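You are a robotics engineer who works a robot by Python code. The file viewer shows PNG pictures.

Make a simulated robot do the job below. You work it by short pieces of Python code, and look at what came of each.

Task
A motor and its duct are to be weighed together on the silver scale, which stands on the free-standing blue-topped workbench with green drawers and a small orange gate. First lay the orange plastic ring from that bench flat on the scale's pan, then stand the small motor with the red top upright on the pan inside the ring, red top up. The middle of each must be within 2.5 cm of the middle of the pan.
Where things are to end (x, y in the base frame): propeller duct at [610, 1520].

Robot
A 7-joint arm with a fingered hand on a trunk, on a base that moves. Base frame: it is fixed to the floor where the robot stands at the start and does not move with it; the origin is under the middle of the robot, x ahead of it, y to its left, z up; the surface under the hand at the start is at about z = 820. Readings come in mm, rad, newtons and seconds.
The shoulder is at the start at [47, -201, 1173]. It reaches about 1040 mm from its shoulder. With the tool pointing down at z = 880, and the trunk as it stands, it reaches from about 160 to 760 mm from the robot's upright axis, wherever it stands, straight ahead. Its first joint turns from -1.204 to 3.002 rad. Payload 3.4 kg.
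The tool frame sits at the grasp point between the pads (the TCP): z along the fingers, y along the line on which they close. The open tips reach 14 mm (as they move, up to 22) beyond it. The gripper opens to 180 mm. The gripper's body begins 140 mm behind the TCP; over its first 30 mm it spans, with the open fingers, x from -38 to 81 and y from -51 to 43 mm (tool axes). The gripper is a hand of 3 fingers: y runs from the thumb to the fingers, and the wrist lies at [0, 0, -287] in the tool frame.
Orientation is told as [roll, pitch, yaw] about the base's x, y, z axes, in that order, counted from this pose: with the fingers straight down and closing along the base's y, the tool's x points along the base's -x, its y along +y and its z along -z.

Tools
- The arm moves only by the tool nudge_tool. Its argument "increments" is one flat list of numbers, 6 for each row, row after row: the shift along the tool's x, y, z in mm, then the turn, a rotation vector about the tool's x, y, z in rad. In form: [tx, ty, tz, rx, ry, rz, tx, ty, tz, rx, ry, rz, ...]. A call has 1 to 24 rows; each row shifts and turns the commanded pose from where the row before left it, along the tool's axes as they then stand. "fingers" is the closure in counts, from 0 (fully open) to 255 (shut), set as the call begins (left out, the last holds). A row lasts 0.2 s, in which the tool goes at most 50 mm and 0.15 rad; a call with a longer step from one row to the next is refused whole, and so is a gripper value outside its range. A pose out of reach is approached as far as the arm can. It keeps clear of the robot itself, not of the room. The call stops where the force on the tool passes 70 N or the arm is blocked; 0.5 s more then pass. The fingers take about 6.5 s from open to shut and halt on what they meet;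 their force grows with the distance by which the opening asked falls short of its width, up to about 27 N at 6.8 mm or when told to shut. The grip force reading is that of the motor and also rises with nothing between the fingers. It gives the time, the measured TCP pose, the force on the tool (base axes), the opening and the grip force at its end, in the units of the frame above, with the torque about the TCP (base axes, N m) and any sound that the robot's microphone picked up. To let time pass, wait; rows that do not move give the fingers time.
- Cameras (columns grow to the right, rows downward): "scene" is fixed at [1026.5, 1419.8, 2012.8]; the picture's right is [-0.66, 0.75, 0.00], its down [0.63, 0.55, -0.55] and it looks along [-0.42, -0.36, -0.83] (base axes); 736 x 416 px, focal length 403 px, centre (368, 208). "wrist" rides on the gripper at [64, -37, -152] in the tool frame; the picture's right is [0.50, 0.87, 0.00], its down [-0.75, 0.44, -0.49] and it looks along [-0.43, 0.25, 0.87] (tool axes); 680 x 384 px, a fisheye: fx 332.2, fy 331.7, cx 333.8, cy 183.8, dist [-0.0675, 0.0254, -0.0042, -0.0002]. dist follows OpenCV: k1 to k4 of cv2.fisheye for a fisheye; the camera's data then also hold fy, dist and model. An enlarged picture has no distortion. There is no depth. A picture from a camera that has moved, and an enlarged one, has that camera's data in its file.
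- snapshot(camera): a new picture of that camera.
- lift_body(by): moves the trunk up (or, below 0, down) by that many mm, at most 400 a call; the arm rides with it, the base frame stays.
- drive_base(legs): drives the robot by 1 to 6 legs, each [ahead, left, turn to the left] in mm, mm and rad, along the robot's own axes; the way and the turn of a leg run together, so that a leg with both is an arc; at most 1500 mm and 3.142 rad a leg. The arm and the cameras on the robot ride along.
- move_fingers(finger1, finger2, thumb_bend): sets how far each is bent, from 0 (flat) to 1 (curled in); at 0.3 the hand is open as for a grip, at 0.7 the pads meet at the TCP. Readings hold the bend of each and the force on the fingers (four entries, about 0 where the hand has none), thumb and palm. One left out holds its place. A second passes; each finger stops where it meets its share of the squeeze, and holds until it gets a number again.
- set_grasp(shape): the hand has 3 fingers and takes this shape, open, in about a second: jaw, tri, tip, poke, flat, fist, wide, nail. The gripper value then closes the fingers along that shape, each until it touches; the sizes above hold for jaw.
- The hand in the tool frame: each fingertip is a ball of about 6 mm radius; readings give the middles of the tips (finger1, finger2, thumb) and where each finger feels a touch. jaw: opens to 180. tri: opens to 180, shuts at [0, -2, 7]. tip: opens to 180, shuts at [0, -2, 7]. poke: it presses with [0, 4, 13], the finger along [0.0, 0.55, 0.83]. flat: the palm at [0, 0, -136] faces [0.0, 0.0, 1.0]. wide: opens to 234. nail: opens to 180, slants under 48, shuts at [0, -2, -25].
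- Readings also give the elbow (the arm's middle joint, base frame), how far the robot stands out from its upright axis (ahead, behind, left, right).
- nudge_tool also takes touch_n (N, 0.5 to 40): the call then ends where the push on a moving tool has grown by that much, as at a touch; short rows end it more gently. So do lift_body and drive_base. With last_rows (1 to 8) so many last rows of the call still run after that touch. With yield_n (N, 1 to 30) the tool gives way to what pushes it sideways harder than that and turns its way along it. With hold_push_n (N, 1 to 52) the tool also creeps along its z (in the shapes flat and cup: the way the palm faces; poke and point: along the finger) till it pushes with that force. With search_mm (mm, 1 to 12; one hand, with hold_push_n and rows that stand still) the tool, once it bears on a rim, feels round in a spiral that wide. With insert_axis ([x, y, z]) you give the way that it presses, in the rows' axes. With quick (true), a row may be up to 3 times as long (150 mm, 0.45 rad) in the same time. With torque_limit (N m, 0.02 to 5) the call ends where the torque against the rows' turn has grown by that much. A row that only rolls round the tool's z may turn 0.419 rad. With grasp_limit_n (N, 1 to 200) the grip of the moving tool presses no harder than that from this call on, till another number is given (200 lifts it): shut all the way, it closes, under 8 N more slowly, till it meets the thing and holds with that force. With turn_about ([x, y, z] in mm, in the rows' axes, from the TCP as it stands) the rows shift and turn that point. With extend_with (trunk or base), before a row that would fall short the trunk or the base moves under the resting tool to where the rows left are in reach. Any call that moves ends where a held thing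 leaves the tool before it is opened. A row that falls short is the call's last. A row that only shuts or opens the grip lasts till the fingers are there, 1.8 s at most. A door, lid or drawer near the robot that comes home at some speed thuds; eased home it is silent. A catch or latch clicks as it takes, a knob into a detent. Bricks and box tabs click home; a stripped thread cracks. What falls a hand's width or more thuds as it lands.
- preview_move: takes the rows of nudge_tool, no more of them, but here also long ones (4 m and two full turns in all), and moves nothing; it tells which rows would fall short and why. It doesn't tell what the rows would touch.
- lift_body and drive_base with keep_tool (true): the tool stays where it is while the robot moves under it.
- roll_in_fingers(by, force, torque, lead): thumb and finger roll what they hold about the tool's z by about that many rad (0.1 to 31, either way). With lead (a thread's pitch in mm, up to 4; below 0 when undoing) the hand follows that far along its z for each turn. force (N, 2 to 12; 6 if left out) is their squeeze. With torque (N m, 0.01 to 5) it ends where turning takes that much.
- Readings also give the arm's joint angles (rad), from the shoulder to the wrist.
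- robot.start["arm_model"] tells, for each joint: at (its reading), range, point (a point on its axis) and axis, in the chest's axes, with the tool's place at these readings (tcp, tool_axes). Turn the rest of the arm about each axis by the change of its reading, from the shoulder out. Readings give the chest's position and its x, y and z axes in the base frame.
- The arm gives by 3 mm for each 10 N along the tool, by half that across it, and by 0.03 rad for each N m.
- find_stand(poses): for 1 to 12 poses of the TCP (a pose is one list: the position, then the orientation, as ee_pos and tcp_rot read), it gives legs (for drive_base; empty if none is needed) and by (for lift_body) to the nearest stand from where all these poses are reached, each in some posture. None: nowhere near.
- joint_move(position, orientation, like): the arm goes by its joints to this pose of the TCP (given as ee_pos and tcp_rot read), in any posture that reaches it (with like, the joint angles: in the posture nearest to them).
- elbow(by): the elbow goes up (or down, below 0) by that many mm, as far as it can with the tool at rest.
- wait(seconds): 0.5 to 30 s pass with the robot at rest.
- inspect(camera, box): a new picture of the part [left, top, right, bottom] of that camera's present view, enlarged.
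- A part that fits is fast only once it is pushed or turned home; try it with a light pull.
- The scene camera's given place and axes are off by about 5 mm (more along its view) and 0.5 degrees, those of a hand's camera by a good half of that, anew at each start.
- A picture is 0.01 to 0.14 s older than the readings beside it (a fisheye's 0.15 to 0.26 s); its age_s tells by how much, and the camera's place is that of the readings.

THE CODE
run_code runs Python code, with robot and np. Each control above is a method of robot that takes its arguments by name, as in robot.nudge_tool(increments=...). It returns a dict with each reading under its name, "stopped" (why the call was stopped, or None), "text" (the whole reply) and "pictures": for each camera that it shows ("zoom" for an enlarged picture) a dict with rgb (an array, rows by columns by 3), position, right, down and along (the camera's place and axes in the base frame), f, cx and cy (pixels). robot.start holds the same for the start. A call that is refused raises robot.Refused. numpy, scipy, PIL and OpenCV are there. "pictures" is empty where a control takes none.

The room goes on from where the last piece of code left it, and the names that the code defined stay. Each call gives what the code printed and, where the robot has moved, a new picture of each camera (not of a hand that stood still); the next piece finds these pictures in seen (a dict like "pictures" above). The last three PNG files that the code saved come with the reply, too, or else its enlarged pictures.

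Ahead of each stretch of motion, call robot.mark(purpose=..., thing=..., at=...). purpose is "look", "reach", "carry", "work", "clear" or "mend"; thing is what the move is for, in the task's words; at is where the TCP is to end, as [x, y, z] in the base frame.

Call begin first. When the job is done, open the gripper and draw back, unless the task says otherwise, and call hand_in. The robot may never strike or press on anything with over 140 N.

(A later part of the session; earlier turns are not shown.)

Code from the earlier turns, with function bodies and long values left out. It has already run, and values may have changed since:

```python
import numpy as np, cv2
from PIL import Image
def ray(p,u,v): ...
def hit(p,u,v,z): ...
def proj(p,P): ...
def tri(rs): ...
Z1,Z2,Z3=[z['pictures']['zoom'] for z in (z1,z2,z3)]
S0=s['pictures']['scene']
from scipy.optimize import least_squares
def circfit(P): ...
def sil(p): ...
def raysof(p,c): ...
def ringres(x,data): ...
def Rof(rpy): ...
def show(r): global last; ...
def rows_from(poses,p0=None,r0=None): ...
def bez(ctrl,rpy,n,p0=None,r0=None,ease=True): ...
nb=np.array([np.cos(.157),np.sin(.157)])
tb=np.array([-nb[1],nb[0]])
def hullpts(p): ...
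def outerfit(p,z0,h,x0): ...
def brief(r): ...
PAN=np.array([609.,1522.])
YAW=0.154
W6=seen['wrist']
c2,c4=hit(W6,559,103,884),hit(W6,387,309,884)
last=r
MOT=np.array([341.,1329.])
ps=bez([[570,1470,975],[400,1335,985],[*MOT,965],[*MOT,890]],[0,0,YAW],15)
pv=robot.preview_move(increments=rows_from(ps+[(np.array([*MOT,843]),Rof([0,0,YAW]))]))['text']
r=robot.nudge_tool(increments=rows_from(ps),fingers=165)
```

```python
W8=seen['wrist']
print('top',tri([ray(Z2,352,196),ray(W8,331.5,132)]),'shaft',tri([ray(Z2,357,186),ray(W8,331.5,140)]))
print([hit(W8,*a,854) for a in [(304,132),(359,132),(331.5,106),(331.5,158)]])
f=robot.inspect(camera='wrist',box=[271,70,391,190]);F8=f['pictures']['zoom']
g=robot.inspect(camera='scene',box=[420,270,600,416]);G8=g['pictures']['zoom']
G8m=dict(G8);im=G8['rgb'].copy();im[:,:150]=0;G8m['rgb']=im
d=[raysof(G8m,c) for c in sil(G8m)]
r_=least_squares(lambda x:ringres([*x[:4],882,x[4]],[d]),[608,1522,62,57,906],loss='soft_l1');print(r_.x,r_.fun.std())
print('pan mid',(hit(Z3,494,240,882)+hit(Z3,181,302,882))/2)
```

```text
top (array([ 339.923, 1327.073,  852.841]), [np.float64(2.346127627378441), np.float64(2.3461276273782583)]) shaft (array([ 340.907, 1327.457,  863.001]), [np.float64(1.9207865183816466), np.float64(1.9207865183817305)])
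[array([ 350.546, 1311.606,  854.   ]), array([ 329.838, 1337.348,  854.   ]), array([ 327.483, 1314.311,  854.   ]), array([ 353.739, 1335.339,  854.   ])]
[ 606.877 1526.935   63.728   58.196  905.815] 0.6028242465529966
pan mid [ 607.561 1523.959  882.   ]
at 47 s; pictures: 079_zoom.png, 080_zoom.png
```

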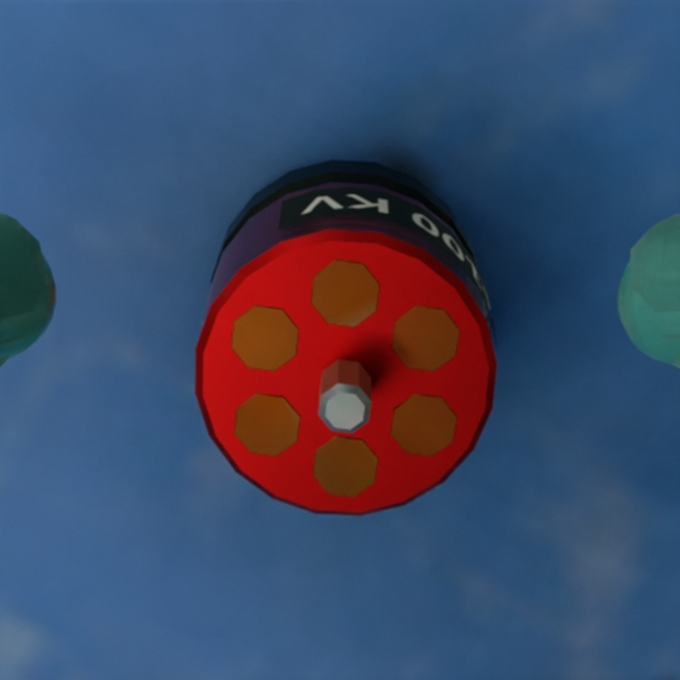

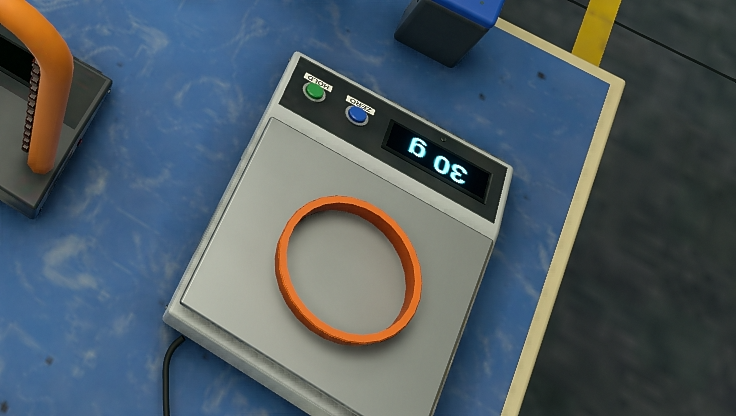

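```python
MOT=np.array([340.2,1325.5])
robot.mark(purpose='reach',thing='small motor with the red top',at=[340.2,1325.5,846.0])
r=robot.nudge_tool(increments=rows_from(bez([[*MOT,870],[*MOT,846]],[0,0,YAW],4)),fingers=180);show(r)
assert r['stopped'] is None and np.linalg.norm(np.array(r['ee_pos'])-[*MOT,846])<4
r=robot.nudge_tool(increments=[0]*6*3,fingers=224,grasp_limit_n=10);show(r)
```

```text
stopped None
time_s 48.6
ee_pos [341.2, 1325.9, 844.9]
tcp_rot [-0.001, 0.0, 0.155]
wrist_force [-0.3, 0.3, 0.3]
torque [0.0, 0.0, -0.03]
grip_width 53.5
grip_force 0.0
bend [0.58, 0.58, 0.58]
finger forces [0.1, 0.0, 0.0, 0.1, 0.0, 0.0]
fingertips [[29.0, 15.6, 7.4], [-28.2, 17.2, 6.9], [0.2, -33.5, 7.0]]
joint angles [1.511, 0.833, -1.546, 2.426, 1.44, -1.597, 0.019]
elbow [303.1, 963.4, 1131.6]
robot x, y, heading [-93.8, 1368.3, 0.154]
stands out [491.0, 271.0, 266.0, 538.0]
trunk travel left (down, up) [-281.0, 261.0]
* joints allow a turn about the tool's z of [2.967, -2.967]
stopped None
time_s 50.1
ee_pos [341.0, 1325.7, 844.5]
tcp_rot [-0.001, 0.0, 0.154]
wrist_force [0.0, 1.0, 0.8]
torque [-0.03, -0.01, 0.02]
grip_width 33.4
grip_force 9.5
bend [0.63, 0.63, 0.63]
finger forces [8.2, 8.0, 0.1, 0.0, 7.4, 0.0]
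fingertips [[19.3, 10.6, 7.0], [-18.8, 10.2, 7.6], [0.4, -19.4, 5.8]]
joint angles [1.511, 0.833, -1.546, 2.426, 1.438, -1.595, 0.021]
elbow [303.2, 963.5, 1135.4]
robot x, y, heading [-93.8, 1368.3, 0.154]
stands out [486.0, 271.0, 266.0, 538.0]
trunk travel left (down, up) [-281.0, 261.0]
* mean force [-0.08, 0.1, -0.09]
* touch [[15.8, 8.8, 7.0], [-14.9, 8.7, 6.7], [0.7, -16.1, 6.3]]
* joints allow a turn about the tool's z of [2.967, -2.967]
at 50 s; pictures: scene, wrist
```

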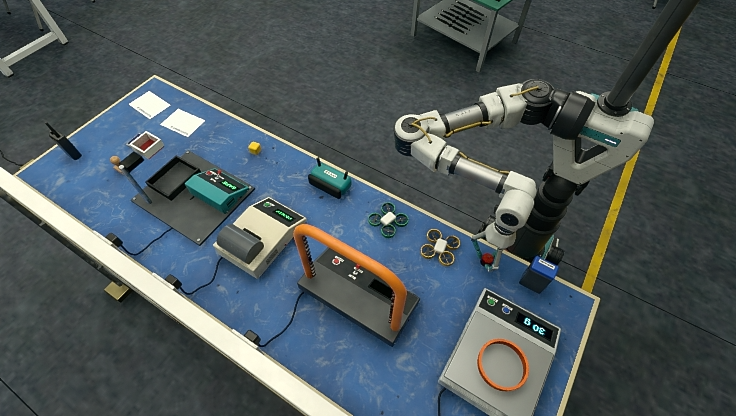

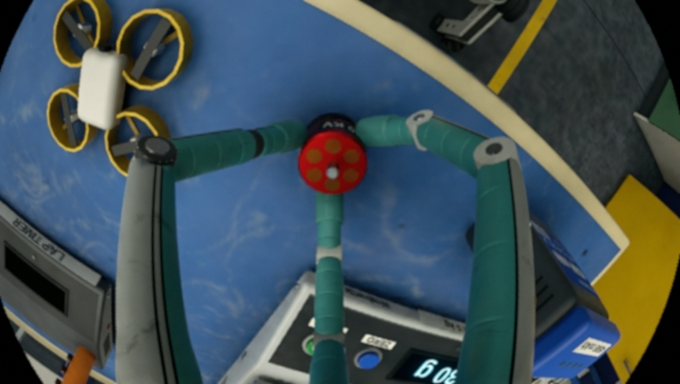

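```python
PM=np.array([609.,1521.5])
ps=bez([[341,1325.7,960],[345,1330,1000],[600,1515,1000],[*PM,1000],[*PM,919]],[0,0,YAW],22)
print(np.array([[*p,np.linalg.norm(p[:2]-PM)] for p,_ in ps]))
pv=robot.preview_move(increments=rows_from(ps))['text'];print(pv)
assert 'every row' in pv
robot.mark(purpose='carry',thing='small motor with the red top',at=[609.0,1521.5,907.0])
r=robot.nudge_tool(increments=rows_from(ps));show(r)
```

```text
[[ 341.026 1325.723  854.529  331.871]
 [ 341.249 1325.904  867.667  331.585]
 [ 342.14  1326.594  883.567  330.458]
 [ 344.713 1328.541  901.699  327.232]
 [ 350.634 1332.96   920.888  319.844]
 [ 361.365 1340.9    938.877  306.496]
 [ 376.583 1352.103  953.636  287.599]
 [ 394.807 1365.472  964.898  264.997]
 [ 414.827 1380.127  973.32   240.187]
 [ 435.897 1395.524  979.55   214.09 ]
 [ 457.521 1411.307  984.031  187.319]
 [ 479.321 1427.201  987.034  160.34 ]
 [ 500.969 1442.971  988.693  133.558]
 [ 522.158 1458.396  989.03   107.348]
 [ 542.579 1473.252  987.94    82.095]
 [ 561.879 1487.283  985.121   58.234]
 [ 579.551 1500.124  979.912   36.389]
 [ 594.515 1510.991  970.986   17.895]
 [ 604.295 1518.089  957.304    5.812]
 [ 608.032 1520.798  942.118    1.196]
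 [ 608.898 1521.426  929.028    0.125]
 [ 609.    1521.5    919.       0.   ]]
every row is in reach
fingertips at the last pose, as now bent (base frame): [[588.0, 1530.0, 914.0], [625.0, 1535.0, 914.0], [611.0, 1503.0, 915.0]]
stopped None
time_s 55.0
ee_pos [608.3, 1522.2, 920.9]
tcp_rot [-0.003, -0.007, 0.154]
wrist_force [0.3, 0.2, -1.0]
torque [0.01, -0.01, -0.01]
grip_width 33.0
grip_force 10.0
bend [0.63, 0.63, 0.63]
finger forces [9.1, 9.0, 0.1, 0.0, 6.5, 0.0]
fingertips [[18.6, 10.7, 7.1], [-18.1, 11.6, 6.3], [0.4, -19.4, 5.8]]
joint angles [1.681, 0.08, -1.497, 1.077, 1.541, -1.644, -0.574]
elbow [365.0, 1242.7, 1184.8]
robot x, y, heading [-93.8, 1368.3, 0.154]
stands out [780.0, 271.0, 266.0, 277.0]
trunk travel left (down, up) [-281.0, 261.0]
* touch [[15.6, 9.3, 7.1], [-14.8, 9.6, 6.8], [0.6, -15.8, 6.2]]
* joints allow a turn about the tool's z of [3.665, -2.269]
at 55 s; pictures: scene, wrist
```

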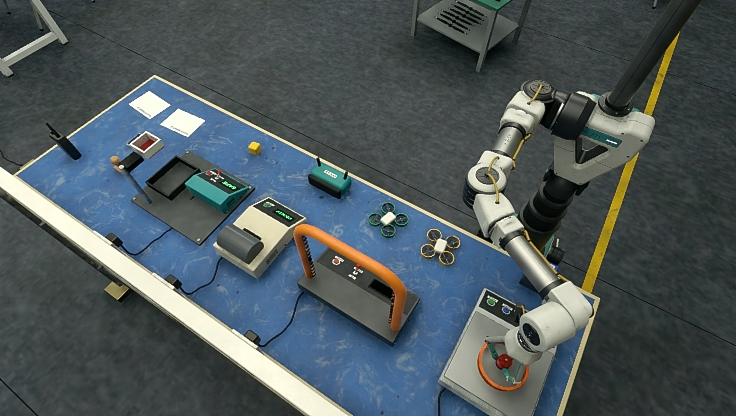

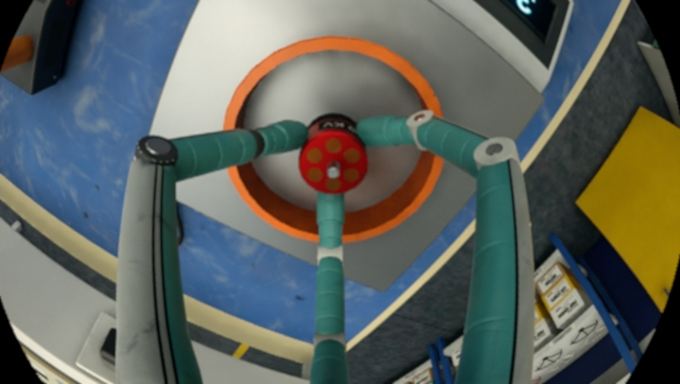

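```python
robot.mark(purpose='carry',thing='small motor with the red top',at=[609.0,1521.5,907.0])
r=robot.nudge_tool(increments=rows_from(bez([[*PM,902]],last['tcp_rot'],8,ease=False)),touch_n=2.5);show(r)
```

```text
stopped stopped in row 7: the force on the tool changed by as much as was asked; the commanded pose now lies on the row's line, as far along as the tool got
time_s 57.0
ee_pos [608.7, 1522.3, 908.1]
tcp_rot [-0.003, -0.007, 0.154]
wrist_force [0.4, 0.7, 1.0]
torque [0.01, 0.0, 0.03]
grip_width 32.5
grip_force 10.1
bend [0.63, 0.63, 0.63]
finger forces [9.6, 9.6, 0.1, 0.1, 6.7, 0.0]
fingertips [[18.6, 10.7, 7.1], [-18.6, 11.3, 7.1], [0.4, -19.4, 5.8]]
joint angles [1.662, 0.08, -1.501, 1.072, 1.527, -1.632, -0.579]
elbow [366.3, 1243.3, 1177.2]
robot x, y, heading [-93.9, 1368.3, 0.154]
stands out [781.0, 271.0, 266.0, 276.0]
trunk travel left (down, up) [-282.0, 260.0]
* touch [[15.7, 10.3, 6.7], [-15.6, 9.1, 7.7], [-0.2, -16.3, 6.1]]
* joints allow a turn about the tool's z of [3.665, -2.269]
* stopped in row 7 the force on the tool changed by as much as was asked; the commanded pose now lies on the row's line, as far along as the tool got
at 57 s; pictures: scene, wrist
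```

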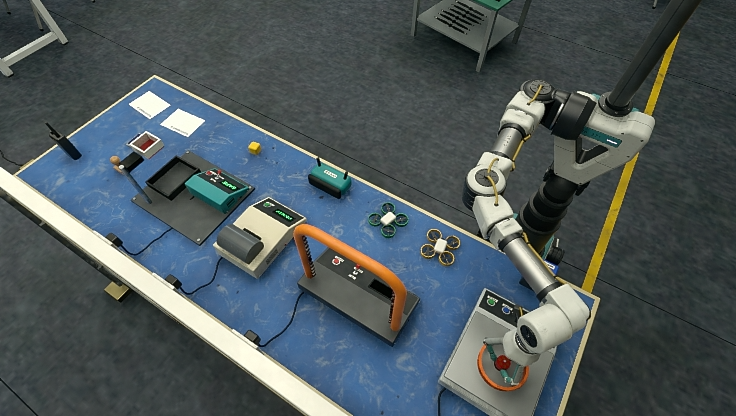

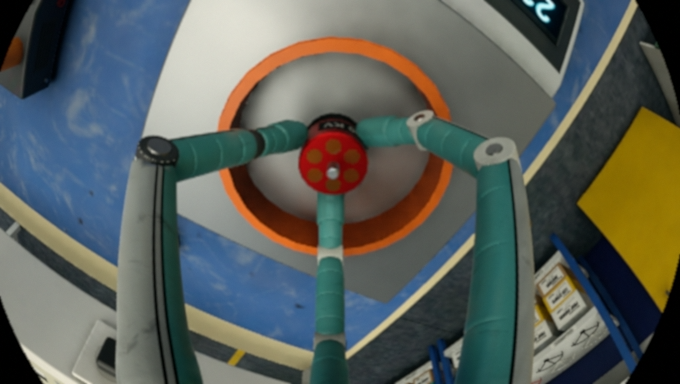

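```python
robot.mark(purpose='clear',thing='small motor with the red top',at=[450.0,1440.0,1020.0])
r=robot.nudge_tool(increments=[0]*6,fingers=184);brief(r);last=r
assert r['grip_width']>44 and max(r['finger forces'])<0.5
x,y,_=r['ee_pos']
r=robot.nudge_tool(increments=rows_from(bez([[x,y,953]],[0,0,YAW],3)));brief(r);last=r
assert r['stopped'] is None
r=robot.nudge_tool(increments=rows_from(bez([[590,1512,1010],[450,1440,1020]],[0,0,YAW],11)),fingers=0);show(r)
```

```text
58.2 None 50.2 0.0 [0.1, 0.0, 0.0, 0.1, 0.0, 0.0] [30.376 31.487 31.303] None [0.24, 0.02, 0.4]
59.3 None 51.0 0.1 [0.0, 0.0, 0.1, 0.0, 0.0, 0.0] [31.269 31.487 31.303] None None
stopped None
time_s 62.1
ee_pos [452.3, 1438.4, 1020.4]
tcp_rot [0.0, -0.002, 0.153]
wrist_force [-0.5, -0.7, 0.4]
torque [0.03, 0.03, -0.04]
grip_width 179.9
grip_force 0.1
bend [0.3, 0.3, 0.29]
finger forces [0.1, 0.1, 0.1, 0.1, 0.0, 0.1]
fingertips [[82.7, 47.8, 6.8], [-84.3, 47.5, 8.3], [-0.7, -96.2, 8.1]]
joint angles [1.833, 0.469, -1.417, 1.871, 1.785, -1.744, -0.138]
elbow [355.2, 1087.9, 1244.5]
robot x, y, heading [-93.9, 1368.3, 0.154]
stands out [641.0, 271.0, 266.0, 418.0]
trunk travel left (down, up) [-282.0, 260.0]
* joints allow a turn about the tool's z of [3.84, -2.793]
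at 62 s; pictures: scene, wrist
```

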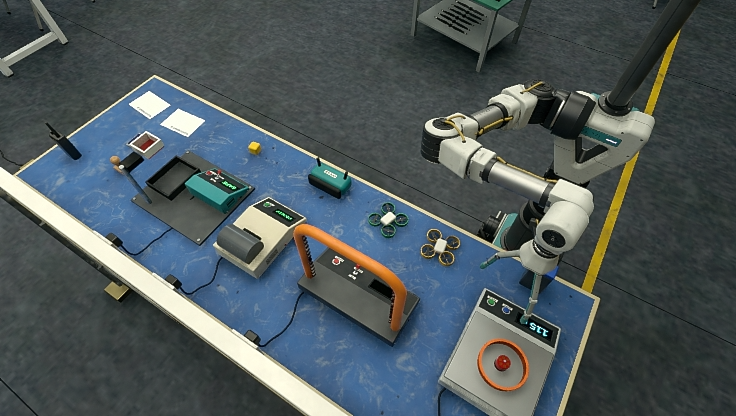

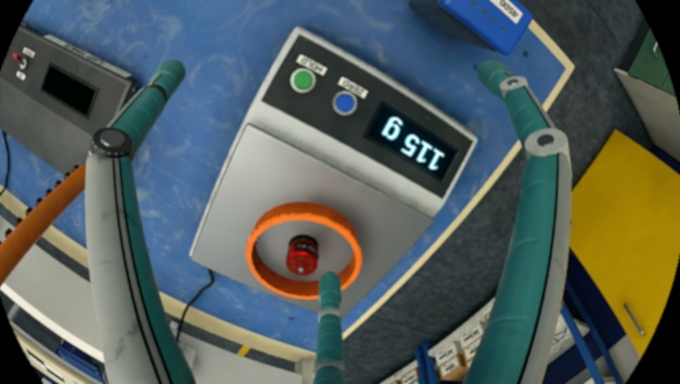

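```python
W9=seen['wrist'];S9=seen['scene']
g=robot.inspect(camera='scene',box=[420,270,600,416]);G9=g['pictures']['zoom']
Gm=dict(G9);im=G9['rgb'].copy();im[:,:150]=0;Gm['rgb']=im
d=[raysof(Gm,c) for c in sil(Gm)]
r_=least_squares(lambda x:ringres([*x[:4],882,x[4]],[d]),[608,1522,62,57,906],loss='soft_l1');print('ring',r_.x)
hsv=cv2.cvtColor(G9['rgb'],cv2.COLOR_RGB2HSV)
m=(((hsv[...,0]<4)|(hsv[...,0]>174))&(hsv[...,1]>170)&(hsv[...,2]>130));m[:235]=0;m[300:]=0;m[:,:315]=0;m[:,380:]=0
(u,v),_=cv2.minEnclosingCircle(cv2.findNonZero(m.astype(np.uint8)))
print('motor',hit(G9,u,v,913),'pan mid',(hit(Z3,494,240,882)+hit(Z3,181,302,882))/2)
Image.fromarray(np.vstack([S0['rgb'],S9['rgb']])).save('cmp.png');Image.fromarray(G9['rgb']).save('final.png')
```

```text
ring [ 606.799 1526.948   63.71    58.29   905.99 ]
motor [ 605.629 1524.431  913.   ] pan mid [ 607.561 1523.959  882.   ]
at 62 s; pictures: cmp.png, final.png
```

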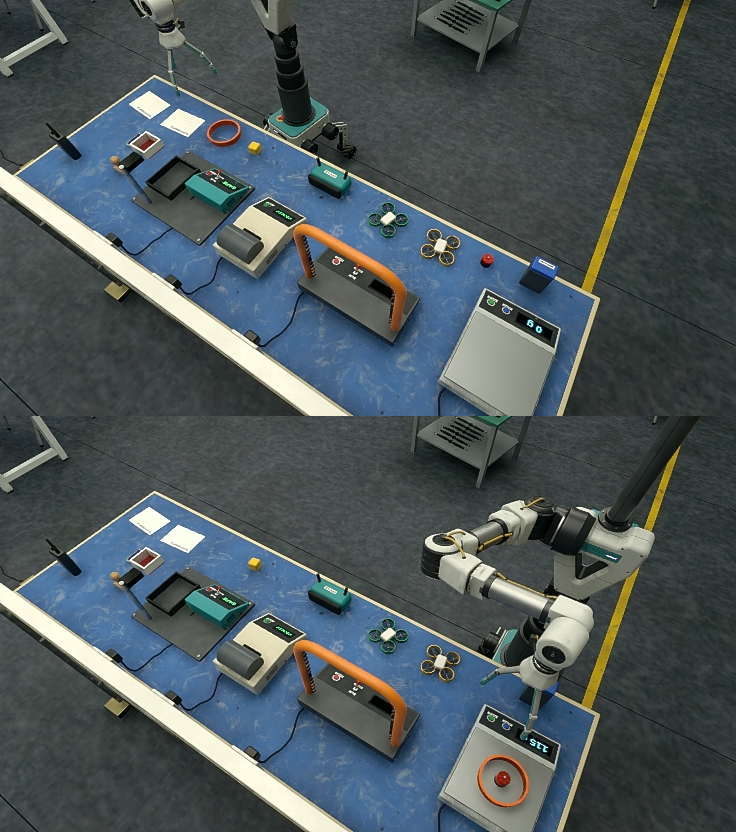

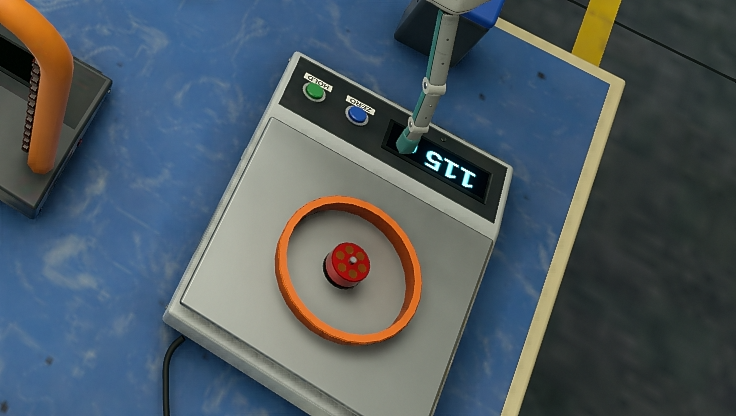

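Request:
hand_in()

```text
Handed in.
```

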